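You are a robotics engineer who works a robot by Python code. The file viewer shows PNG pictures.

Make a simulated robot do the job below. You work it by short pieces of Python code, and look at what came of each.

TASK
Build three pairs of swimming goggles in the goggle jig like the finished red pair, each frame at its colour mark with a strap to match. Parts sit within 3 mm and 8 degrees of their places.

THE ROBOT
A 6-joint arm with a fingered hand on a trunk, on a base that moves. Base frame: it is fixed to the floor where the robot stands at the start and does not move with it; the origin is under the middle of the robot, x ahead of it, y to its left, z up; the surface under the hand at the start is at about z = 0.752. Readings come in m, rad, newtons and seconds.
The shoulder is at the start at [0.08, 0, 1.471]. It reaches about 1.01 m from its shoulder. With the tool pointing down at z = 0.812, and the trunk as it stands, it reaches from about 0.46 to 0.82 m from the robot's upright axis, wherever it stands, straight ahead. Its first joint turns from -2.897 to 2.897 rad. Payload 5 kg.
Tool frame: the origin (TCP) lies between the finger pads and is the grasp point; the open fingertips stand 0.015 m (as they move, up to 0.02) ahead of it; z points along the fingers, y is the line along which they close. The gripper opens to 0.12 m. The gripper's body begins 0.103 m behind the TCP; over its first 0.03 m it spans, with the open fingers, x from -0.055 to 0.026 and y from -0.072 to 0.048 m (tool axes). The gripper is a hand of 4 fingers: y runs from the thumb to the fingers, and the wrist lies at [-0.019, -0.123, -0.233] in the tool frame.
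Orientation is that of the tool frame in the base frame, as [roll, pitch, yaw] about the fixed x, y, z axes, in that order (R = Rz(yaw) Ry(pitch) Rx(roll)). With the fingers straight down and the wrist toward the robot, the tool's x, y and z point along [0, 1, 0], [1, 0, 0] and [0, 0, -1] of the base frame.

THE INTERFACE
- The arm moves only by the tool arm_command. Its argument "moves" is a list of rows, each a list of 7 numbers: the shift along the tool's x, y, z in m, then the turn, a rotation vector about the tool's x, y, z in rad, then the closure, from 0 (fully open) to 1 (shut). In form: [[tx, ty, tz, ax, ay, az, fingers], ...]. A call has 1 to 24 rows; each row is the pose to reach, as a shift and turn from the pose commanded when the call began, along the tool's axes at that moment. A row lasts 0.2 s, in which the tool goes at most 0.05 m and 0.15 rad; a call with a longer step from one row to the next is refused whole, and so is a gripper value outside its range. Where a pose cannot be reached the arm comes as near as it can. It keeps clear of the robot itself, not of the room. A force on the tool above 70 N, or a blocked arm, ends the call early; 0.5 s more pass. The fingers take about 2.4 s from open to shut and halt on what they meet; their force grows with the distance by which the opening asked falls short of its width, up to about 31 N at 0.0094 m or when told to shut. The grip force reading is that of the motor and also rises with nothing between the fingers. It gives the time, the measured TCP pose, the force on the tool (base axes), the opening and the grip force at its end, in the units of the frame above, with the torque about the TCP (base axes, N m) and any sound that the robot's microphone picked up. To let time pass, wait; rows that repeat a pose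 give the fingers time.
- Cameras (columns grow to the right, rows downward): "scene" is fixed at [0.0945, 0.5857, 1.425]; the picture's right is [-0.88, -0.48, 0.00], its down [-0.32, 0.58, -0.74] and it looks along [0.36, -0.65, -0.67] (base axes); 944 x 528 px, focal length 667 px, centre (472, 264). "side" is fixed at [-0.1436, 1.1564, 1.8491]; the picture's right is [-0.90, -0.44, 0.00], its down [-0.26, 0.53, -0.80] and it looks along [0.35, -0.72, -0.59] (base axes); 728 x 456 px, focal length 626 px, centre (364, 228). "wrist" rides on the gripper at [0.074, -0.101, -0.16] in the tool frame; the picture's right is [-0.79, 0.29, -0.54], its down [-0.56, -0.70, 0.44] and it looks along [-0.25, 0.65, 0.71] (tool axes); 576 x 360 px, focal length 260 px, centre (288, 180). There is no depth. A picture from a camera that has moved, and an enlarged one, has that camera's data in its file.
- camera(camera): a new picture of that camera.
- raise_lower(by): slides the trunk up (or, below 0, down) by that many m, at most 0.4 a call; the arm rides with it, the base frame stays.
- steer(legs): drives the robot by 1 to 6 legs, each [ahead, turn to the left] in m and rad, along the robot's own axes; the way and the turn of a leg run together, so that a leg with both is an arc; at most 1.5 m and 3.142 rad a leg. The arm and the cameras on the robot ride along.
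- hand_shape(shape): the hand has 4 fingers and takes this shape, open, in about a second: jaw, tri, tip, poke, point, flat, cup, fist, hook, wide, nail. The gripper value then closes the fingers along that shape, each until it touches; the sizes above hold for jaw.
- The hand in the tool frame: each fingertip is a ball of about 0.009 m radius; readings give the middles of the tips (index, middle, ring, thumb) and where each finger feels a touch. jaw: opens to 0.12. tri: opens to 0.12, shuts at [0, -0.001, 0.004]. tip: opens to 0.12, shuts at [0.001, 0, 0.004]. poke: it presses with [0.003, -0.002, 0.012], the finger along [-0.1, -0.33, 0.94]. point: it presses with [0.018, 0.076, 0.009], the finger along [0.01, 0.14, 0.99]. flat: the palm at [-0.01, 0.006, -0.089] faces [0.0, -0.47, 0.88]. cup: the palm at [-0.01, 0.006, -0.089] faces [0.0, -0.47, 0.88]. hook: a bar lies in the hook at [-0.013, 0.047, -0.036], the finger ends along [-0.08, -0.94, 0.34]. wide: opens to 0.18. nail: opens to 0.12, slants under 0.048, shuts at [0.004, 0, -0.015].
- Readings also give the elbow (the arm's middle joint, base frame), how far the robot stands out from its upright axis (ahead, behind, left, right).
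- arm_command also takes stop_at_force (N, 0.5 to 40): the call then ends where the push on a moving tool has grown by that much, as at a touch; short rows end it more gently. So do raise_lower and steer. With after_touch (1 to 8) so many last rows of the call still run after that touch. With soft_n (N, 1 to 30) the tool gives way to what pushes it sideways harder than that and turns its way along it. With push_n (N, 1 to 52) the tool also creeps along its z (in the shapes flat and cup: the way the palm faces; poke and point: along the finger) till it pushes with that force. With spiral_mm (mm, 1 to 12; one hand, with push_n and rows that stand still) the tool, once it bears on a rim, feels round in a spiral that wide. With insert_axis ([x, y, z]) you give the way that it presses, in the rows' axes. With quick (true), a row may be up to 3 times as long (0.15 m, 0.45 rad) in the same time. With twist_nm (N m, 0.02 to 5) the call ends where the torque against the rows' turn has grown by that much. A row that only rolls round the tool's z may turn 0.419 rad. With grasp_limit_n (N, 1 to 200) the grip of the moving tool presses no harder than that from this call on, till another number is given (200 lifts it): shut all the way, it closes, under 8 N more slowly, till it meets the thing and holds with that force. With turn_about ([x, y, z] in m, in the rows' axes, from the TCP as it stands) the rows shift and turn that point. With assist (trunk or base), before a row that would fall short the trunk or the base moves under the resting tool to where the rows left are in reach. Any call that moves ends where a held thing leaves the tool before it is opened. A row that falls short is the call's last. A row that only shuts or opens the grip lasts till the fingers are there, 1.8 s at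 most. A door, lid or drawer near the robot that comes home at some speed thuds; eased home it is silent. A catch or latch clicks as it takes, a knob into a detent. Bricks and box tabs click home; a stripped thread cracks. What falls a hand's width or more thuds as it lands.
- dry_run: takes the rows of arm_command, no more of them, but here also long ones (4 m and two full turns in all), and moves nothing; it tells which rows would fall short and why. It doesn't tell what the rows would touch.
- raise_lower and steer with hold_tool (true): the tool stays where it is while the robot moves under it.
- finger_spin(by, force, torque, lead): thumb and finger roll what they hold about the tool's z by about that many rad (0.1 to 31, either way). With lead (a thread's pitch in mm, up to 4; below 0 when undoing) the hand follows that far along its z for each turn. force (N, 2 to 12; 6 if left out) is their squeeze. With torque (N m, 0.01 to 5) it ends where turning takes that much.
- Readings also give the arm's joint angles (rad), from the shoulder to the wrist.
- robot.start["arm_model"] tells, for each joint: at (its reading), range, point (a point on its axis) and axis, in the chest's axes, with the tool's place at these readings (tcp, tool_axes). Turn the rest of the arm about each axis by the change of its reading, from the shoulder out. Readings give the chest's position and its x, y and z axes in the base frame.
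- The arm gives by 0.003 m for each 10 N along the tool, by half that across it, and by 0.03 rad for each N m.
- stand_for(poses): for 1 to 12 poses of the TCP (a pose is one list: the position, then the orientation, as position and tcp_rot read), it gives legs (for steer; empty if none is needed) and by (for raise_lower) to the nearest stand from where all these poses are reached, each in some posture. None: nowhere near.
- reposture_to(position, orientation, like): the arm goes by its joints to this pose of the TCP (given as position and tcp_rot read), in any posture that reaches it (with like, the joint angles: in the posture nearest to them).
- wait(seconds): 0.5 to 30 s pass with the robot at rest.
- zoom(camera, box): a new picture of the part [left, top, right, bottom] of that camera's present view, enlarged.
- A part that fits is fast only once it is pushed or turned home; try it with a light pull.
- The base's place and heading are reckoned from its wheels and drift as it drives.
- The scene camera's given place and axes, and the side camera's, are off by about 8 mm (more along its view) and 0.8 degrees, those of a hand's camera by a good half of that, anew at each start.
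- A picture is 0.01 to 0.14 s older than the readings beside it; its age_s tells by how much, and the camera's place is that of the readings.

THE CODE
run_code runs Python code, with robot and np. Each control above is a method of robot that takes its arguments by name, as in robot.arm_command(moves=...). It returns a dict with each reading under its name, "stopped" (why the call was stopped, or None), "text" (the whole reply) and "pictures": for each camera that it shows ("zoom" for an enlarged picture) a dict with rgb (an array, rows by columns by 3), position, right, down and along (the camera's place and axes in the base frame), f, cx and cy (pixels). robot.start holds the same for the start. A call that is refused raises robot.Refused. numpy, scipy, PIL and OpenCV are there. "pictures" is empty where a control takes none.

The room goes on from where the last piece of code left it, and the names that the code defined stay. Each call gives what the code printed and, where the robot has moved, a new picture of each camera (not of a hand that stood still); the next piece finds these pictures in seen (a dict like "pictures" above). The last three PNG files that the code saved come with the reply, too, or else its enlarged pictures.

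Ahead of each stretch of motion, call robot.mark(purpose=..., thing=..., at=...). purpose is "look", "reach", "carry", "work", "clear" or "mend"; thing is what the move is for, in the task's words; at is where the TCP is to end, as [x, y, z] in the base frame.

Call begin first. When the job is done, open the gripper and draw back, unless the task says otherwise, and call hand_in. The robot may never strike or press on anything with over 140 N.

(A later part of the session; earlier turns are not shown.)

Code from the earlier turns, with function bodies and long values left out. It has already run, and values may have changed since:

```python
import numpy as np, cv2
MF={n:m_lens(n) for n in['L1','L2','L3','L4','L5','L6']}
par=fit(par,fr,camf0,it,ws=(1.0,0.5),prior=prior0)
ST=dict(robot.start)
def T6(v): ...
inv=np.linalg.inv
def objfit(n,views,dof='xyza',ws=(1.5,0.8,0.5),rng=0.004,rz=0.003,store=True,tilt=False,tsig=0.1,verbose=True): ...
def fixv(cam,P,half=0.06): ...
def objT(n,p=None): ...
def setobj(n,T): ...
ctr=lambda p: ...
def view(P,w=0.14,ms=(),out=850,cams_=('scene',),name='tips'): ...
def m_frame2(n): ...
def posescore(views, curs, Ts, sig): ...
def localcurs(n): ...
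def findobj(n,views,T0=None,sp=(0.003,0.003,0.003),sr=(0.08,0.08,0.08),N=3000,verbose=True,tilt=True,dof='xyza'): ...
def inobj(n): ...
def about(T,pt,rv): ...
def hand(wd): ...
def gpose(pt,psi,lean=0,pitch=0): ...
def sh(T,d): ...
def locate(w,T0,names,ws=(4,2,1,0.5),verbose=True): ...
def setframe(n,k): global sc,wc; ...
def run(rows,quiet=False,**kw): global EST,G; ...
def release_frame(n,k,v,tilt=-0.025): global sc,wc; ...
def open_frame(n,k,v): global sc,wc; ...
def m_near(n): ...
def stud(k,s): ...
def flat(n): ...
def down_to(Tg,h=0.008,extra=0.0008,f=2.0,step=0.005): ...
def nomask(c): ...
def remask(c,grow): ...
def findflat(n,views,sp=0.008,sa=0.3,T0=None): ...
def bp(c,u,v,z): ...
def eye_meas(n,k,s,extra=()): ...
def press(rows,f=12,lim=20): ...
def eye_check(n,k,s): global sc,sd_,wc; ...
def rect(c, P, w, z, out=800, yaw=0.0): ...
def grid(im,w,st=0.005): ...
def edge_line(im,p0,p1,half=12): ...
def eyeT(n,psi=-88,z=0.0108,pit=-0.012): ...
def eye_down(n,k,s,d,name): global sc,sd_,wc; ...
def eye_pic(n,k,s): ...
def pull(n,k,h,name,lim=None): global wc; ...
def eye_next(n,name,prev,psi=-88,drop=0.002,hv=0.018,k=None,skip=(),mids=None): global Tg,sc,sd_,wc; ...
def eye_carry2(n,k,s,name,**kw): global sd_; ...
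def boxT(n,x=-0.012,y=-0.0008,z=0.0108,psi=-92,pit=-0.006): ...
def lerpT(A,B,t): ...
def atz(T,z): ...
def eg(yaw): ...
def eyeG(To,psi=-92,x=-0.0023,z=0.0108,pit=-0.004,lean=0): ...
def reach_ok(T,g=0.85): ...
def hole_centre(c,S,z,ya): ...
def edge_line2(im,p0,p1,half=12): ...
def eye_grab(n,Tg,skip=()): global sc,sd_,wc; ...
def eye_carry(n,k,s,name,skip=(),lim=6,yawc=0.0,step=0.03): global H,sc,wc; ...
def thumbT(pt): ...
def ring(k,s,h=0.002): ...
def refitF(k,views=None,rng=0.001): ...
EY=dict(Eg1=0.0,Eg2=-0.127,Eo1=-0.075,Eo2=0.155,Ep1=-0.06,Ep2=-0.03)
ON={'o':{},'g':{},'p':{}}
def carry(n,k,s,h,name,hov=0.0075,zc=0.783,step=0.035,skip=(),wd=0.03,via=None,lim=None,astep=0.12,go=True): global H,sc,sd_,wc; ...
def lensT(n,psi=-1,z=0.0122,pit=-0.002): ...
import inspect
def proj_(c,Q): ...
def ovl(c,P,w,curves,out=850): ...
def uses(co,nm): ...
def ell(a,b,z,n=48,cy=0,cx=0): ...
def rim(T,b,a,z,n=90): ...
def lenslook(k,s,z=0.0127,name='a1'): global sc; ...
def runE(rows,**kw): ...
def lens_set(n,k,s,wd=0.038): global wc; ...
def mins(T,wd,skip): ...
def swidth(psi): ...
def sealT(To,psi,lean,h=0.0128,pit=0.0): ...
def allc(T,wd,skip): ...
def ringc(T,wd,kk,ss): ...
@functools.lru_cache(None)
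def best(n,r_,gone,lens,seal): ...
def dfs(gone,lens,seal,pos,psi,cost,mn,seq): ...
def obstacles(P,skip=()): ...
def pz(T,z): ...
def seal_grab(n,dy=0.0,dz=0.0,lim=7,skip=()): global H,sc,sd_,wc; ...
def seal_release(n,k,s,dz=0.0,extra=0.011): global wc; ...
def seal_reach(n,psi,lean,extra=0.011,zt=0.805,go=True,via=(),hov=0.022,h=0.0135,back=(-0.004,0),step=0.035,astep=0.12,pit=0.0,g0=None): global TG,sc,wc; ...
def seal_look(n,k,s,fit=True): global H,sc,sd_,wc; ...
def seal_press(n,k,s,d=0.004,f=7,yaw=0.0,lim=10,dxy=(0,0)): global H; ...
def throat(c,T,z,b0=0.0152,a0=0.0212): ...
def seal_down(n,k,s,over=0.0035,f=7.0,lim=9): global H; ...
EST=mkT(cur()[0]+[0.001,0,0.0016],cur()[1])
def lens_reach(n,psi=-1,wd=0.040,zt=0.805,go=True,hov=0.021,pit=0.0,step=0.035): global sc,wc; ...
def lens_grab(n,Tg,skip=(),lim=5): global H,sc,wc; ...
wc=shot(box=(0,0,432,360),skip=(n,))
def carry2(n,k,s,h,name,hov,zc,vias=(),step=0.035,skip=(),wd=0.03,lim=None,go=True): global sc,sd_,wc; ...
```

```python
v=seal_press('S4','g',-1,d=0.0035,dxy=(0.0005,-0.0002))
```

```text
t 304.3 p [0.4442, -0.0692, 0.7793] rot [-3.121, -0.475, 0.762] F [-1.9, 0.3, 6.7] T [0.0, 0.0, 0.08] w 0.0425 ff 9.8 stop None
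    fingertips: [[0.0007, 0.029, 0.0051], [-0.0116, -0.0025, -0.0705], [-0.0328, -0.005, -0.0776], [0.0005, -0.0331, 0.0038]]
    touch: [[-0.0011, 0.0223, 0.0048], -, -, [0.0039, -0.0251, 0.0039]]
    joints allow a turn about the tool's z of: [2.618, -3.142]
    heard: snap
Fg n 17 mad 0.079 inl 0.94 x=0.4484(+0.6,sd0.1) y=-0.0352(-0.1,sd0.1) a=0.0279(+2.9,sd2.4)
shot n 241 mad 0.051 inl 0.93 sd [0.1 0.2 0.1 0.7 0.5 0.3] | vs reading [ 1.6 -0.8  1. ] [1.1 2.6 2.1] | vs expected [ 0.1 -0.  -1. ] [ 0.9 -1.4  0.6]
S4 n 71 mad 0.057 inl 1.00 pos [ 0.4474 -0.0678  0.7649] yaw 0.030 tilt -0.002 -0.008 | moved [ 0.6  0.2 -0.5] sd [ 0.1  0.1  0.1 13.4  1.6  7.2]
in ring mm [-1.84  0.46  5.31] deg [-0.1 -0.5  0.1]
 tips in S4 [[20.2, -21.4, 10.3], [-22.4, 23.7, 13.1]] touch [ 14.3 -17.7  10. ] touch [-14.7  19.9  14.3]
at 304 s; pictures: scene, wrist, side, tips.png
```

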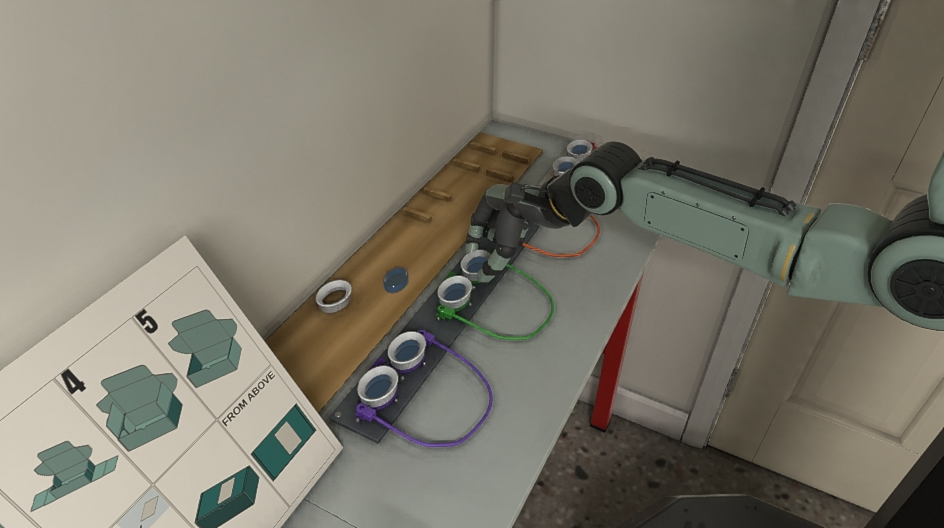

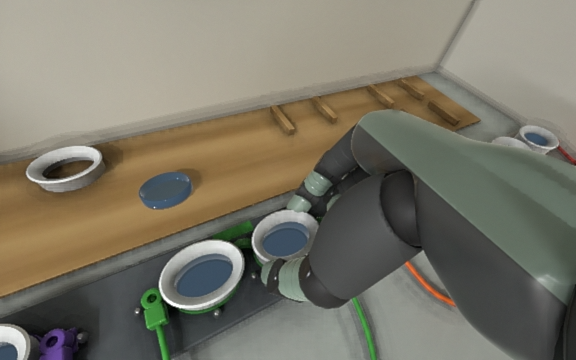

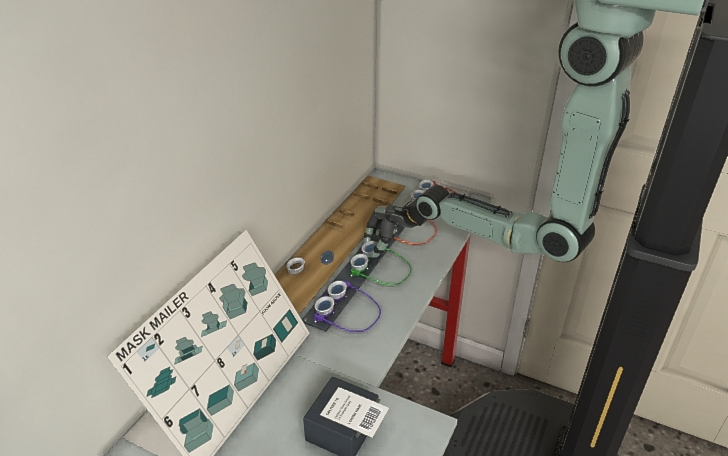

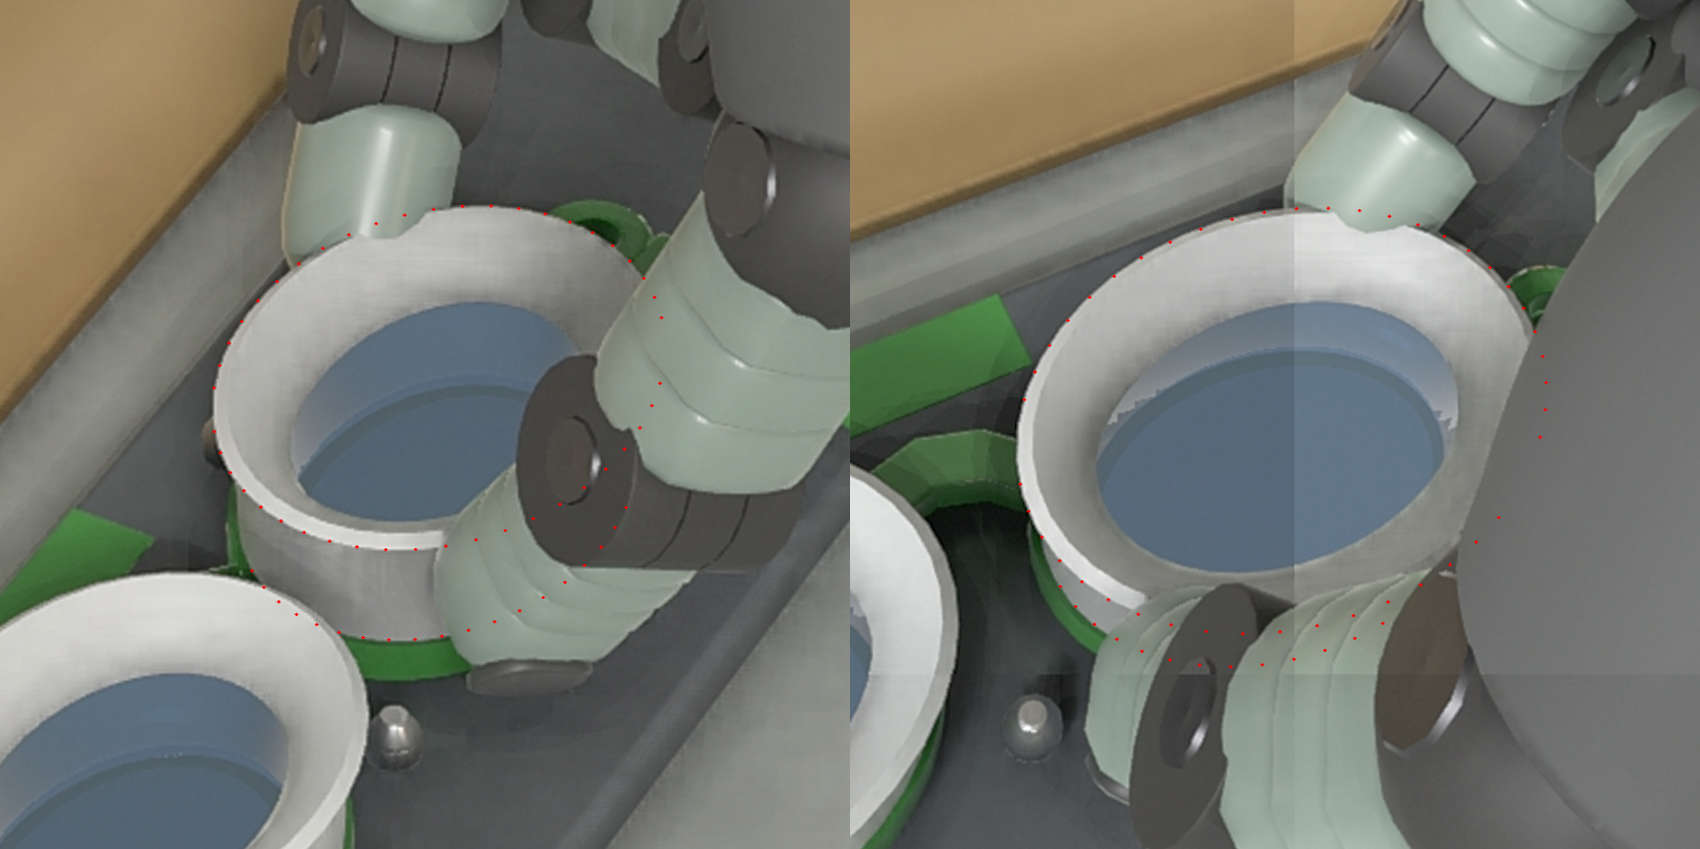

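```python
seal_release('S4','g',-1,dz=0.0036,extra=0.0115)
ft=np.array(ST['fingertips']); print(ft[0,1]-ft[3,1],ST.get('touch'))
lens_reach('L4',-8,go=False,pit=0.006)
```

```text
t 306.2 p [0.4439, -0.069, 0.7798] rot [-3.119, -0.468, 0.762] F [1.7, 0.0, -0.1] T [0.0, 0.01, 0.04] w 0.0588 ff 0.1 stop None
    fingertips: [[-0.0001, 0.0376, 0.0048], [-0.0123, -0.0037, -0.0558], [-0.0332, -0.008, -0.0656], [0.0, -0.0397, 0.0047]]
    joints allow a turn about the tool's z of: [2.618, -3.142]
shot n 186 mad 0.051 inl 0.98 sd [0.1 0.2 0.1 0.8 0.6 0.3] | vs reading [ 1.4 -0.6  1. ] [ 2.1 -1.5 -0.7] | vs expected [-0.2  0.3  0.1] [-2.5  2.2 -1.9]
Fg n 32 mad 0.072 inl 0.91 x=0.4492(+0.9,sd0.1) y=-0.0349(+0.4,sd0.1) a=0.0389(+11.0,sd1.9)
 tips in S4 [[21.4, -28.0, 10.4], [-30.3, 29.5, 12.2]]
0.07730000000000001 None
10 True
  row 1 / 10 S4/idx:5.7
at grasp: surf/nail:0.0
at 306 s; pictures: scene, wrist, side, tips.png
```

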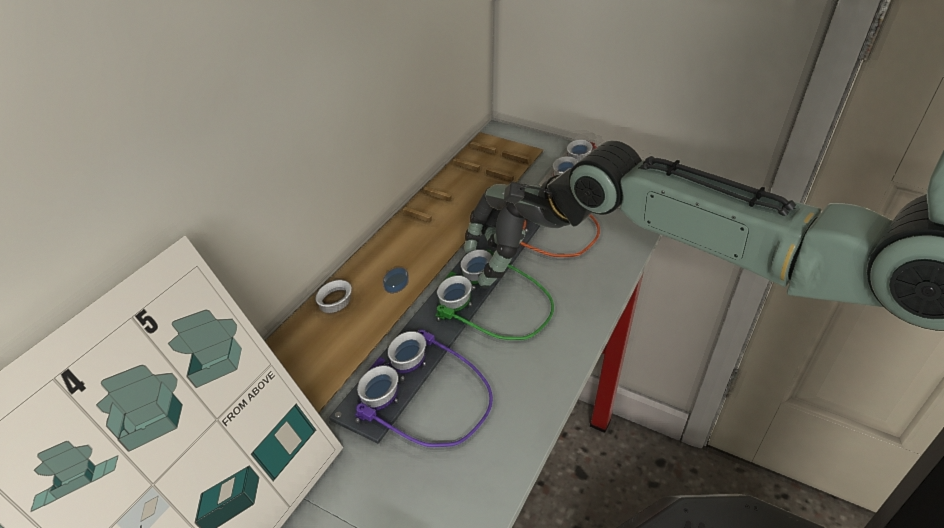

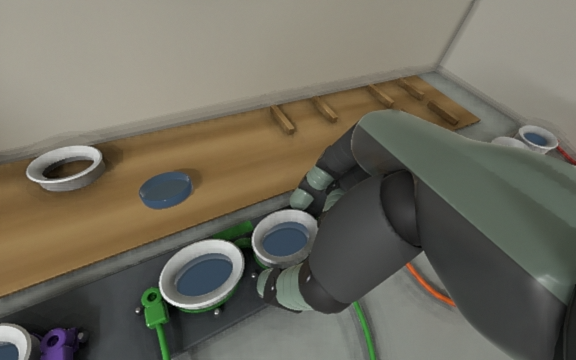

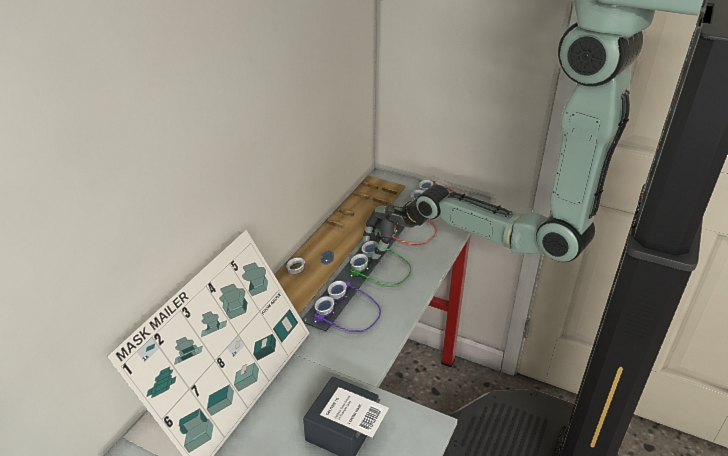

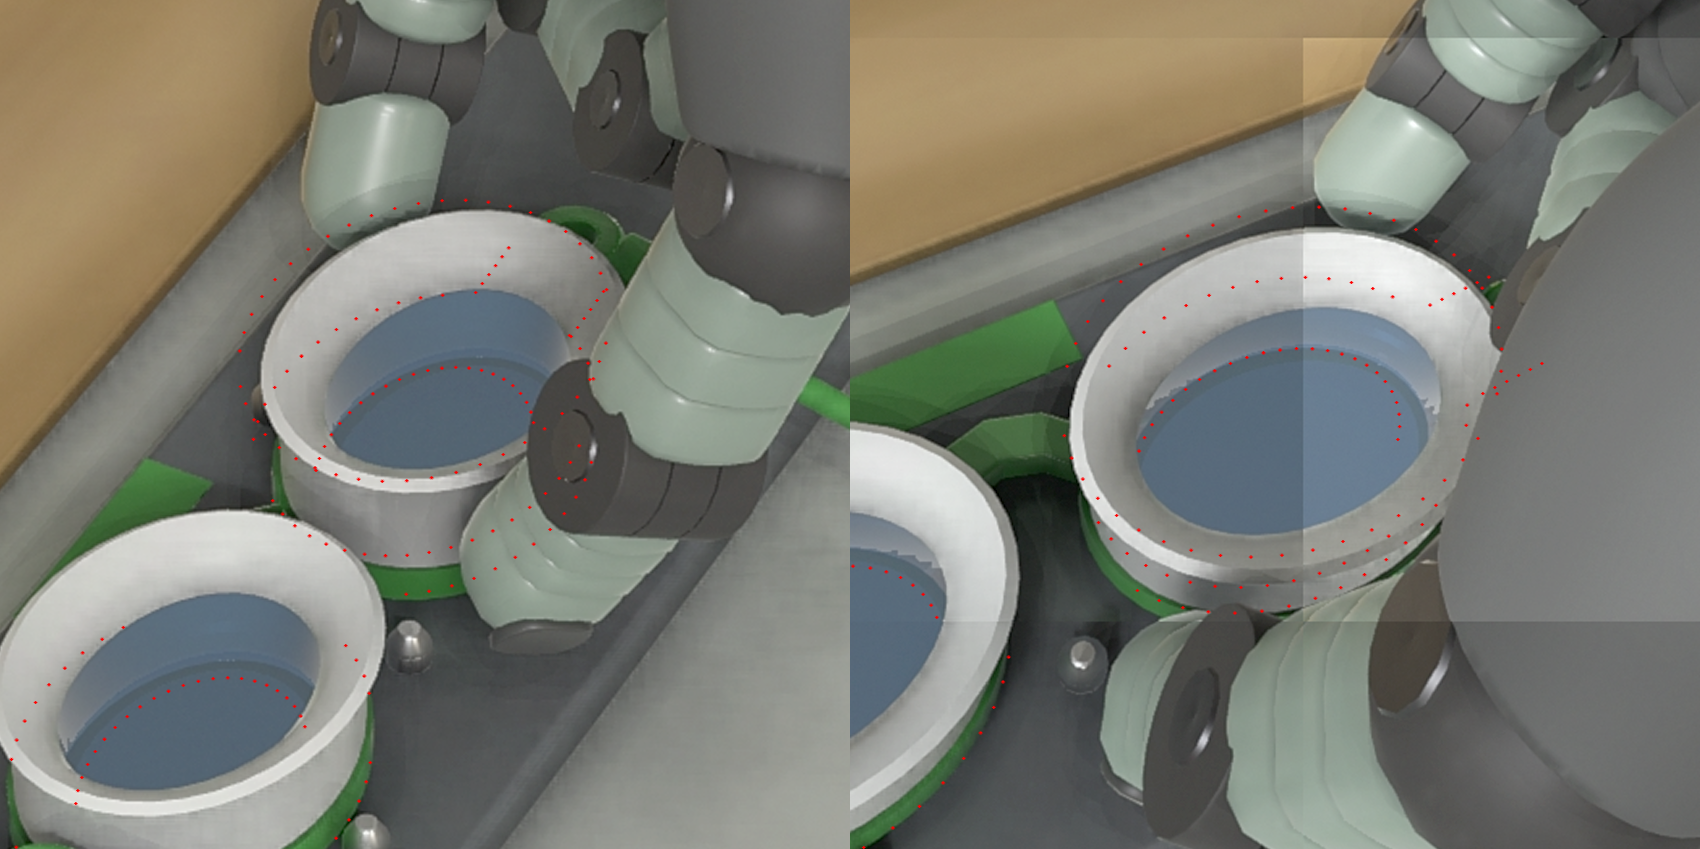

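```python
def refitS(k,views=()):
    ps={}
    for n,(s,h) in ON[k].items():
        if n[0]!='S': continue
        vs=list(views)+[fixv('scene',objT(n)[:3,3],0.05)]
        p=objfit(n,vs,rng=0.003,rz=0,ws=(0.8,0.5),dof='xya',store=False); ps[s]=np.array([p[n+'x'],p[n+'y']])
    if len(ps)==2:
        c=(ps[1]+ps[-1])/2; d=ps[1]-ps[-1]; par['F%sx'%k],par['F%sy'%k]=map(float,c); par['F%sa'%k]=float(np.arctan2(-d[0],d[1]))
        print('F'+k,np.round(c,4),'yaw %.3f'%par['F%sa'%k],'pitch of seals %.1f'%(np.linalg.norm(d)*1000))
        for i,s in ((1,1),(2,-1)):
            n='E%s%d'%(k,i); setobj(n,stud(k,s)@T6(np.array([0,0,0,0,0,EY[n]])))
        for n,(s,h) in ON[k].items(): setobj(n,ring(k,s,h))
refitS('g',[wc]); refitS('p'); inobj('S4')
lens_reach('L4',-8,pit=0.008)
```

```text
S6 n 100 mad 0.053 inl 1.00 x=0.4477(-0.3,sd0.0) y=-0.0015(+0.4,sd0.0) a=-0.0103(-49.1,sd4.5)
S4 n 62 mad 0.040 inl 1.00 x=0.4471(-3.4,sd0.0) y=-0.0674(+0.5,sd0.0) a=0.0381(-0.8,sd6.9)
Fg [ 0.4474 -0.0344] yaw -0.009 pitch of seals 65.9
S2 n 64 mad 0.029 inl 1.00 x=0.4476(-0.3,sd0.0) y=0.1226(+0.6,sd0.0) a=-0.0063(-13.5,sd5.8)
S1 n 61 mad 0.020 inl 0.98 x=0.4475(+0.1,sd0.0) y=0.1885(+0.5,sd0.0) a=-0.0136(-20.8,sd5.8)
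Fp [0.4476 0.1556] yaw 0.002 pitch of seals 65.9
 tips in S4 [[26.1, -27.3, 10.4], [-28.2, 27.6, 12.2]]
10 True
at grasp: surf/nail:-0.0
t 308.7 p [0.5417, 0.0065, 0.7892] rot [-3.128, 0.003, 1.486] F [-0.4, 0.5, 0.4] T [0.0, -0.02, 0.01] w 0.0403 ff 0.1 stop None
    fingertips: [[0.0002, 0.0293, 0.0048], [-0.0111, -0.0054, -0.0558], [-0.0333, -0.0089, -0.0657], [-0.0001, -0.0289, 0.0033]]
    joints allow a turn about the tool's z of: [1.745, -1.571]
shot n 159 mad 0.040 inl 0.96 sd [0.2 0.2 0.1 1.  0.8 0.2] | vs reading [0.2 0.3 1.5] [-2.4 -0.2 -0.2] | vs expected [-1.3  1.3 -1.8] [-4.9  5.6 -0.9]
L4 n 68 mad 0.034 inl 1.00 x=0.5432(-0.0,sd0.0) y=0.0057(-0.1,sd0.0) a=0.0502(-5.3,sd6.5)
 tips in L4 [[27.8, -2.5, 30.2], [-29.9, 5.0, 32.5]]
at 309 s; pictures: scene, wrist, side, tips.png
```

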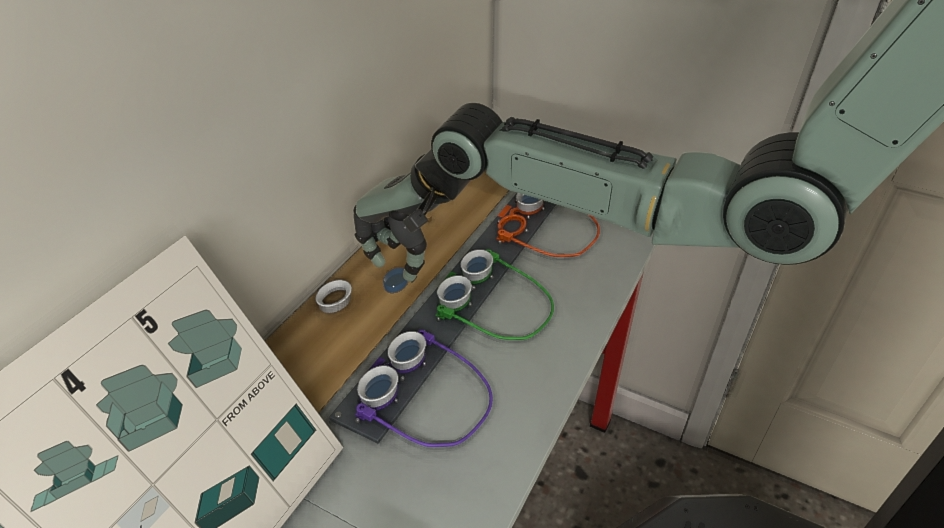

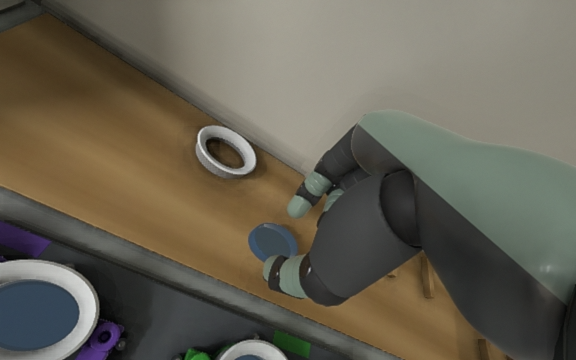

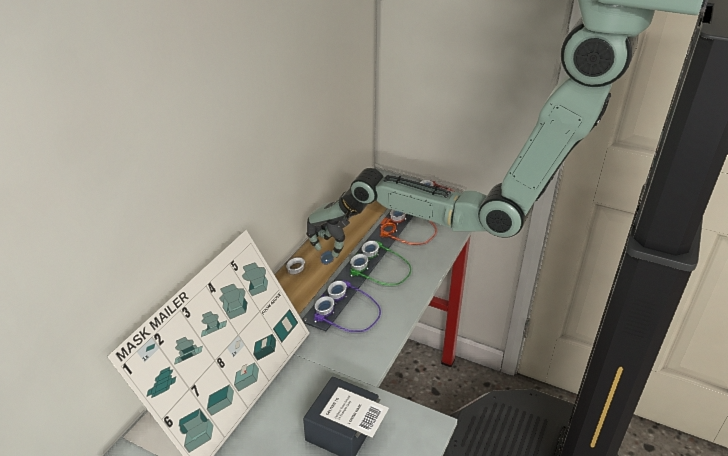

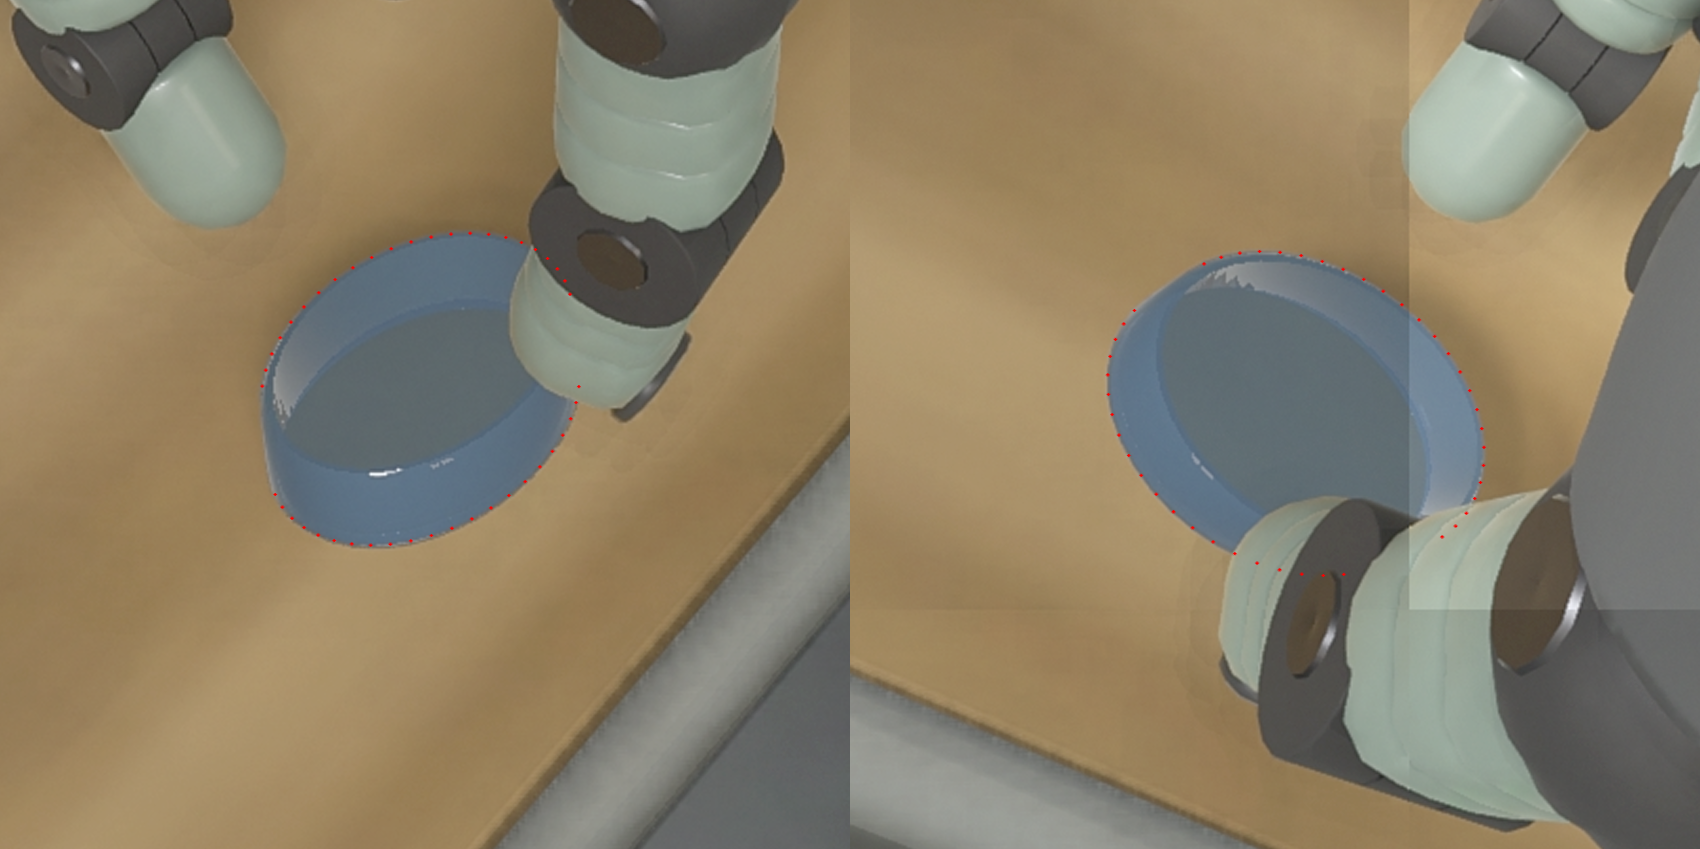

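```python
refitS('g'); refitF('o')
lens_grab('L4',lensT('L4',psi=-8,pit=0.002))
```

```text
S6 n 58 mad 0.030 inl 1.00 x=0.4476(-0.1,sd0.0) y=-0.0014(+0.1,sd0.0) a=-0.0187(-10.2,sd6.0)
S4 n 58 mad 0.023 inl 1.00 x=0.4470(-0.1,sd0.0) y=-0.0673(+0.1,sd0.0) a=0.0375(+46.1,sd6.2)
Fg [ 0.4473 -0.0343] yaw -0.010 pitch of seals 66.0
Fo n 46 mad 0.063 inl 0.93 x=0.4485(+0.0,sd0.0) y=-0.2241(+0.2,sd0.1) a=-0.0224(-0.6,sd1.3)
t 310.7 p [0.5442, 0.0051, 0.771] rot [3.139, 0.001, 1.478] F [0.4, -0.3, -0.2] T [-0.02, -0.01, 0.03] w 0.0436 ff 0.0 stop stopped in row 6: the force on the tool changed by as much as was asked; the commanded pose now lies on the row's line, as far along as the tool got
    fingertips: [[-0.0001, 0.0284, 0.0038], [-0.0109, -0.0039, -0.0562], [-0.0329, -0.0082, -0.0649], [-0.0003, -0.0295, 0.0024]]
    joints allow a turn about the tool's z of: [1.571, -1.571]
    stopped in row 6: the force on the tool changed by as much as was asked; the commanded pose now lies on the row's line, as far along as the tool got
t 311.8 p [0.5431, 0.0058, 0.77] rot [3.138, -0.001, 1.478] F [-0.1, -0.4, 2.0] T [0.01, -0.04, -0.01] w 0.0267 ff 5.2 stop None
    mean force: [0.19, 0.16, 2.44]
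    fingertips: [[0.0003, 0.022, 0.0048], [-0.0109, -0.0039, -0.0562], [-0.0332, -0.0086, -0.0658], [0.0001, -0.0263, 0.0042]]
    touch: [[0.0032, 0.0192, 0.0086], -, -, [0.0012, -0.0204, 0.007]]
    joints allow a turn about the tool's z of: [1.571, -1.571]
shot n 139 mad 0.047 inl 0.94 sd [0.1 0.2 0.1 1.  0.8 0.3] | vs reading [ 1.5 -0.8  2.1] [-3.  -2.5 -1.1] | vs expected [ 1.2 -1.1  0.5] [-3.  -2.5 -1.1]
L4 n 47 mad 0.046 inl 1.00 x=0.5445(+1.3,sd0.1) y=0.0057(+0.0,sd0.0) a=0.0775(+27.3,sd8.2)
 tips in L4 [[21.8, -4.1, 12.1], [-25.9, 3.9, 12.4]] touch [19.5 -0.8  8.3] touch [-19.8   4.    9.6]
at 312 s; pictures: scene, wrist, side, tips.png
```

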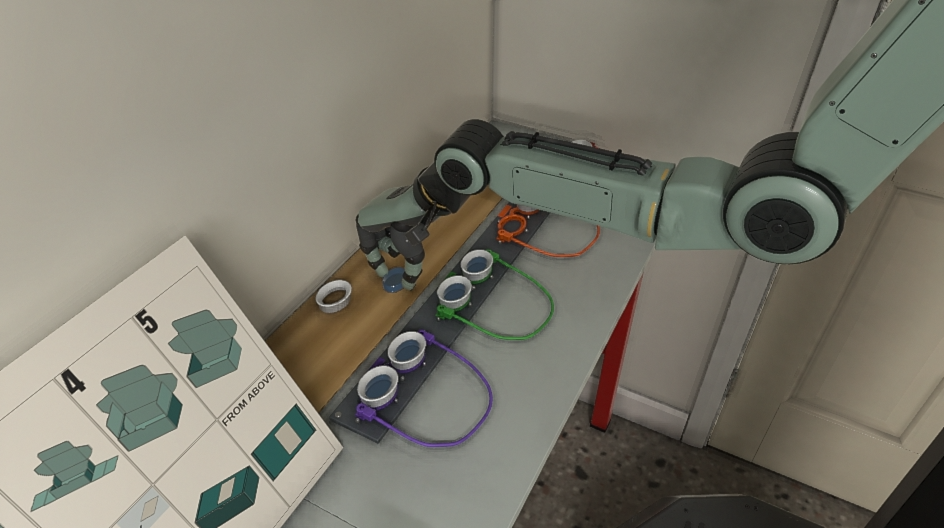

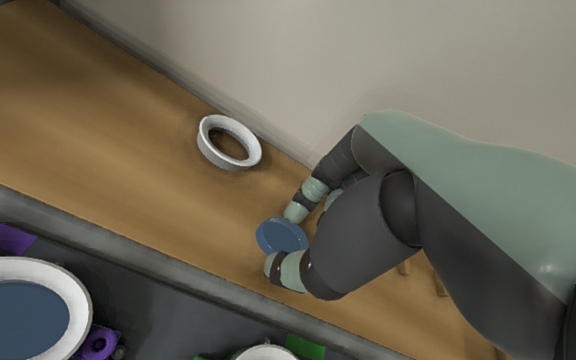

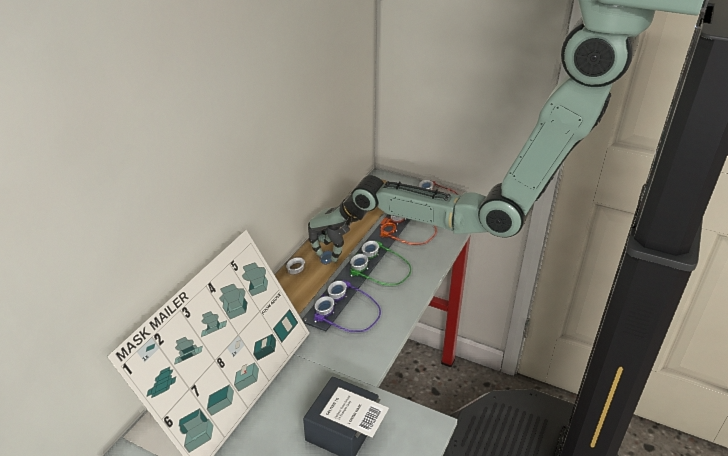

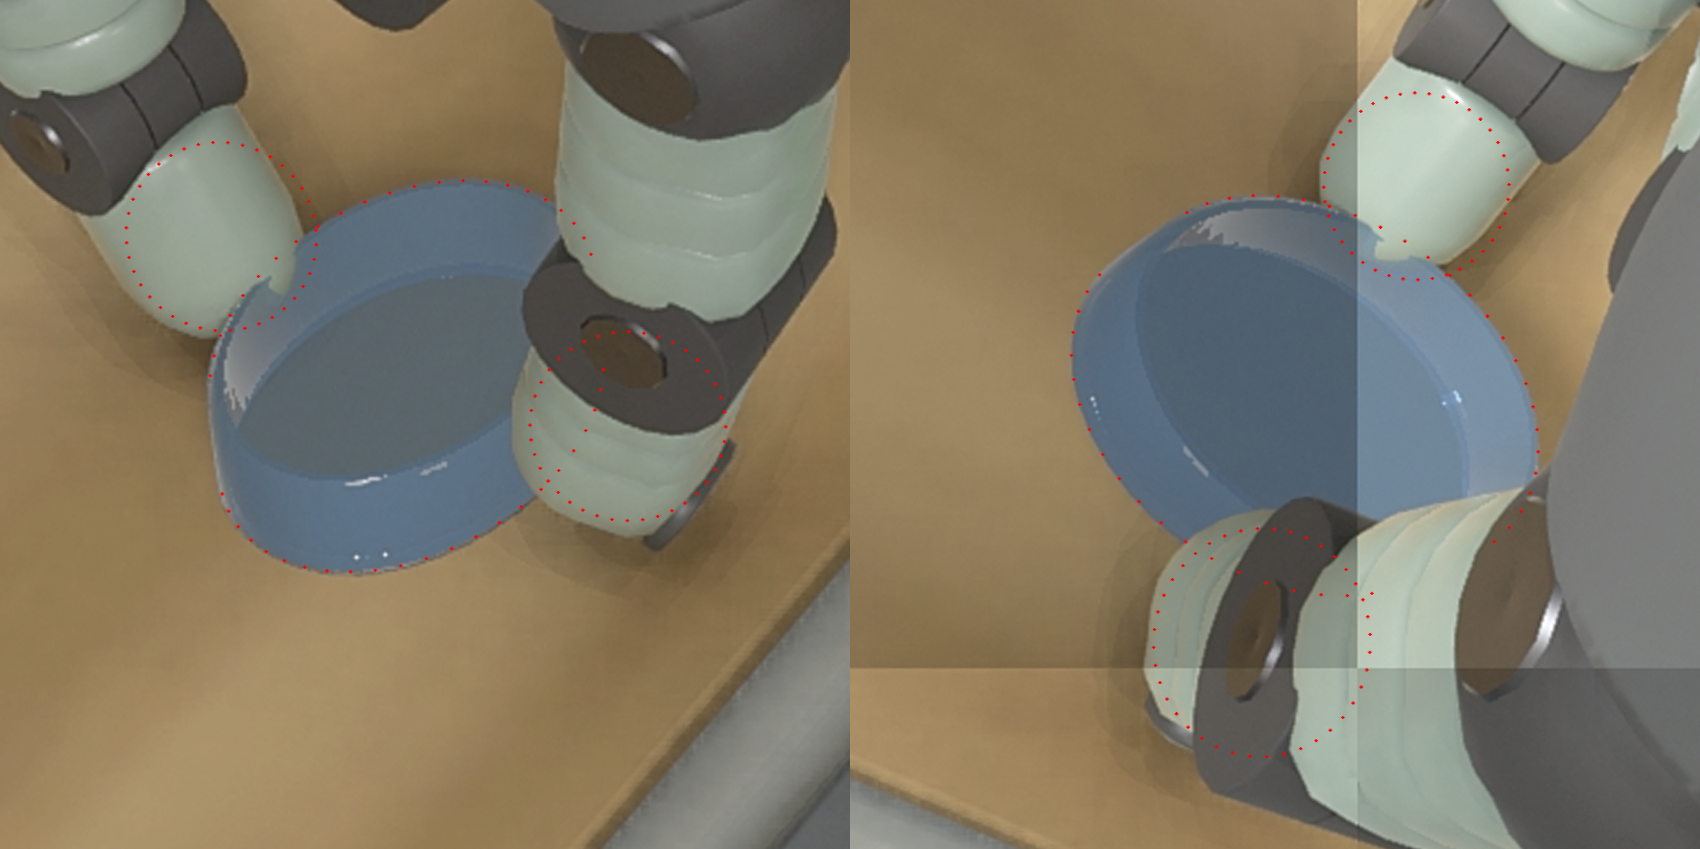

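```python
r=carry2('L4','o',1,0.0015,'lens',0.0075,0.785,vias=[(0.505,-0.125)],lim=4.5,step=0.04,skip=('L6',))
P=ring('o',1,0.003)[:3,3]; view(P,0.1,[MF['Fo'],MF['S5']],cams_=(fixv('scene',P,0.07),))
```

```text
8 True
t 313.9 p [0.4507, -0.1917, 0.781] rot [-3.137, -0.002, 1.385] F [0.9, 0.4, -0.1] T [-0.01, 0.0, -0.02] w 0.0244 ff 4.5 stop None
    fingertips: [[0.0003, 0.022, 0.0048], [-0.0108, -0.0033, -0.0668], [-0.0328, -0.0067, -0.0742], [0.0005, -0.0252, 0.0042]]
    touch: [[0.0014, 0.0149, 0.0064], -, -, [-0.0003, -0.0185, 0.0051]]
    joints allow a turn about the tool's z of: [2.618, -1.92]
shot n 193 mad 0.088 inl 0.94 sd [0.2 0.3 0.1 1.3 1.3 0.7] | vs reading [ 1.3 -1.1  2. ] [ 3.5 -1.4  0.3] | vs expected [ 2.8 -1.1 -2.5] [9.3 8.6 8.3]
pred [ 2.6 -0.9  5. ]
 tips in L4 [[21.8, -4.1, 12.1], [-24.7, 4.1, 12.4]] touch [15.  -1.8 10.4] touch [-18.2   2.2  11.5]
at 314 s; pictures: scene, wrist, side, a1.png, tips.png
```

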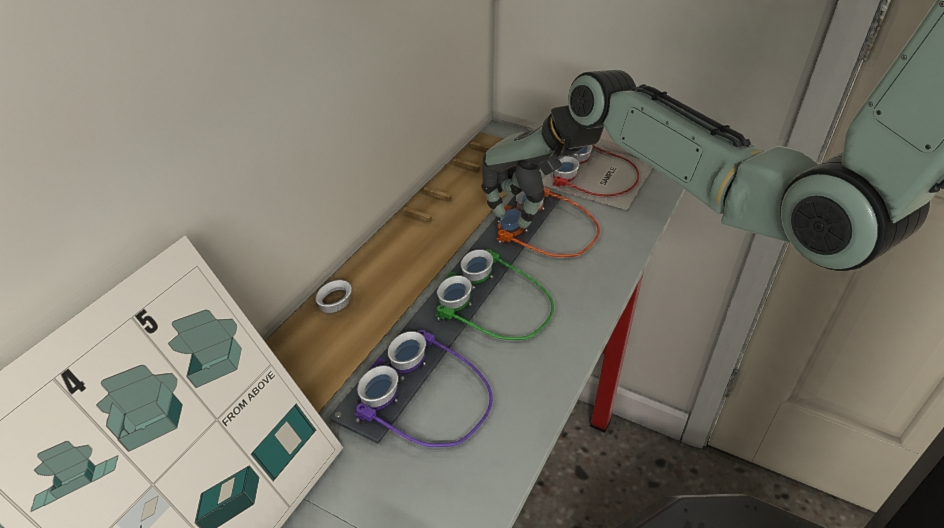

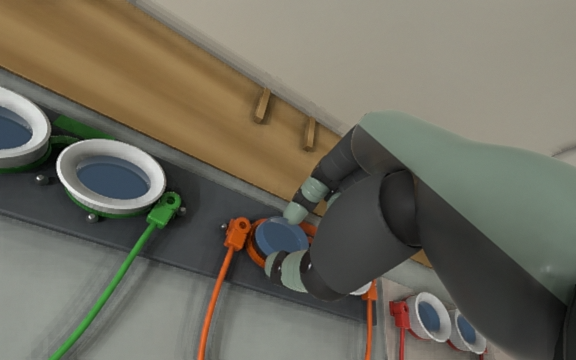

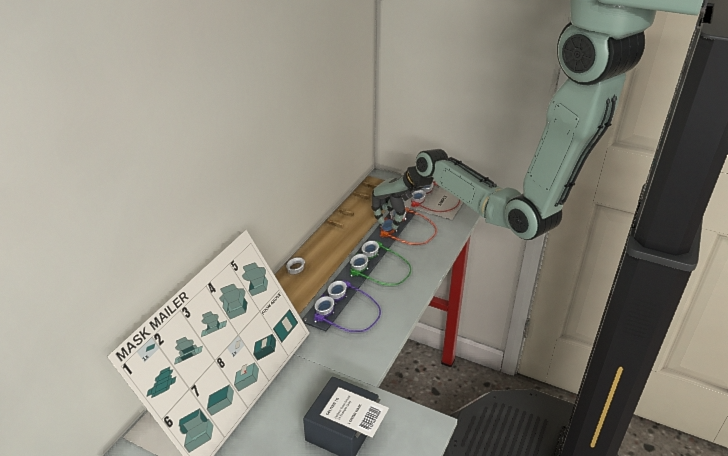

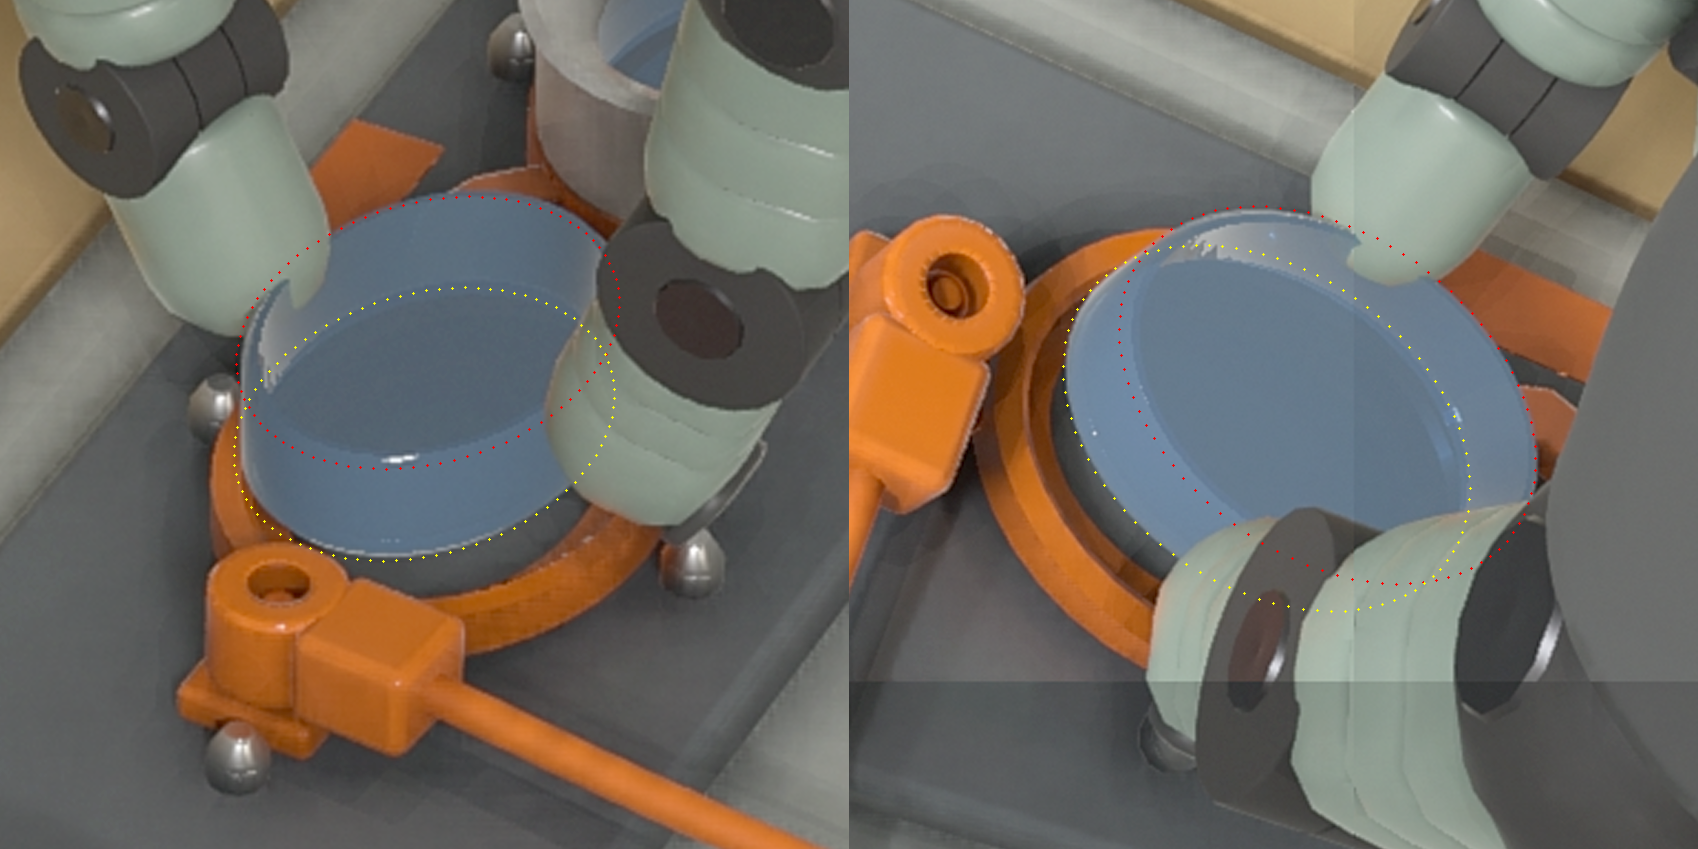

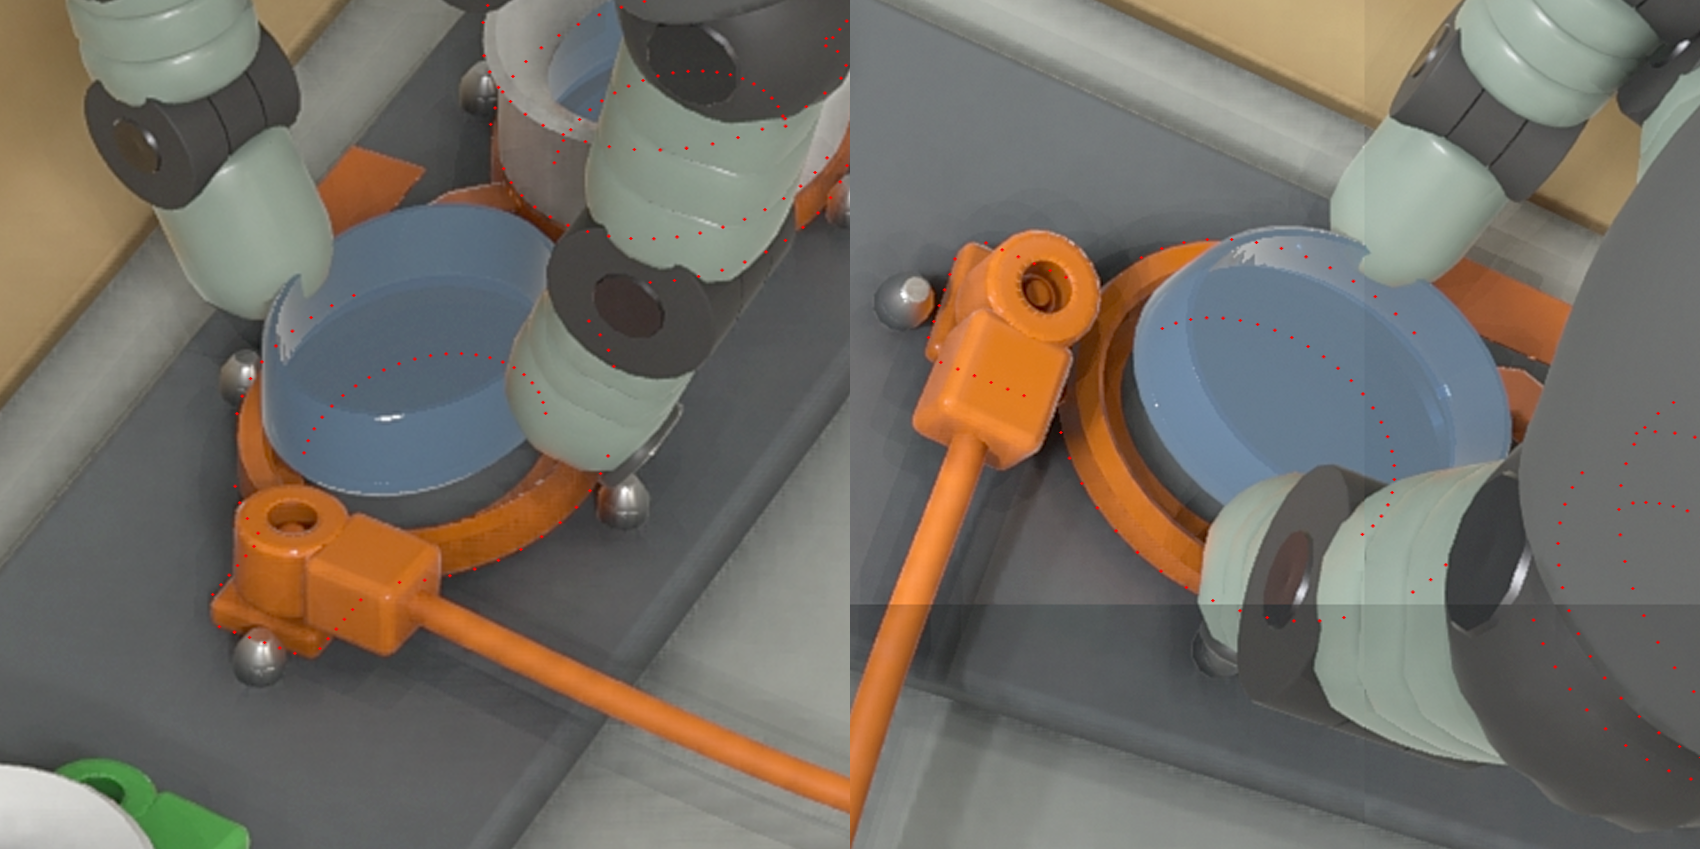

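```python
src=inspect.getsource(lens_set).replace('def lens_set(n,k,s,wd=0.038):','def lens_set2(n,k,s,wd=0.038,h0=0.005):').replace('key(up(Tt,0.0035),1.0)','key(up(Tt,h0),1.0)').replace('step=0.004,rnd=0.001','step=0.003,rnd=0.0006')
src=src.replace("refitF(k,[wc]); inobj('F'+k)","setobj(n,ring(k,s,0.0015)); inobj('F'+k)")
exec(src)
H=inv(EST)@sh(objT('L4'),[-0.0002,-0.0002,0.0003])
lens_set2('L4','o',1,wd=0.040,h0=0.0053)
```

```text
t 315.7 p [0.4455, -0.1921, 0.7778] rot [3.128, 0.005, 1.374] F [0.9, -1.2, 0.4] T [-0.01, -0.02, -0.01] w 0.0243 ff 4.5 stop stopped in row 5: the force on the tool changed by as much as was asked; the commanded pose now lies on the row's line, as far along as the tool got
    fingertips: [[0.0008, 0.022, 0.0061], [-0.0108, -0.0033, -0.0668], [-0.0328, -0.0067, -0.0742], [0.0005, -0.0252, 0.0042]]
    touch: [[0.0026, 0.0176, 0.0079], -, -, [-0.0008, -0.0163, 0.0049]]
    joints allow a turn about the tool's z of: [2.618, -1.92]
    stopped in row 5: the force on the tool changed by as much as was asked; the commanded pose now lies on the row's line, as far along as the tool got
shot n 195 mad 0.099 inl 0.90 sd [0.2 0.3 0.1 1.3 1.2 0.8] | vs reading [3.1 0.1 1. ] [ 2.8 -2.8  2.3] | vs expected [ 1.8  1.2 -1. ] [ 2.8 -2.8  2.3]
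pred [-0.7 -0.5  1.1]
 tips in Fo [[21.3, 29.1, 13.3], [-25.3, 36.9, 14.5]] touch [17.3 31.6 11.5] touch [-16.8  34.1  13.9]
t 317.2 p [0.4455, -0.192, 0.7776] rot [3.13, 0.006, 1.374] F [0.3, 0.4, -0.1] T [0.01, 0.0, 0.06] w 0.0418 ff 0.1 stop None
    mean force: [0.18, -0.13, 0.19]
    fingertips: [[-0.0003, 0.0294, 0.0046], [-0.011, -0.005, -0.0572], [-0.0332, -0.0079, -0.0665], [0.0, -0.0308, 0.0026]]
    joints allow a turn about the tool's z of: [2.618, -1.92]
shot n 161 mad 0.077 inl 0.91 sd [0.2 0.3 0.2 1.1 1.3 0.7] | vs reading [ 2.7 -0.   1.6] [ 2.4 -2.6  1.8] | vs expected [-0.3 -0.1  0.6] [-1.   2.4 -0.5]
 tips in Fo [[28.0, 26.7, 15.3], [-31.3, 37.3, 16.4]]
at 317 s; pictures: scene, wrist, side, a1.png
```

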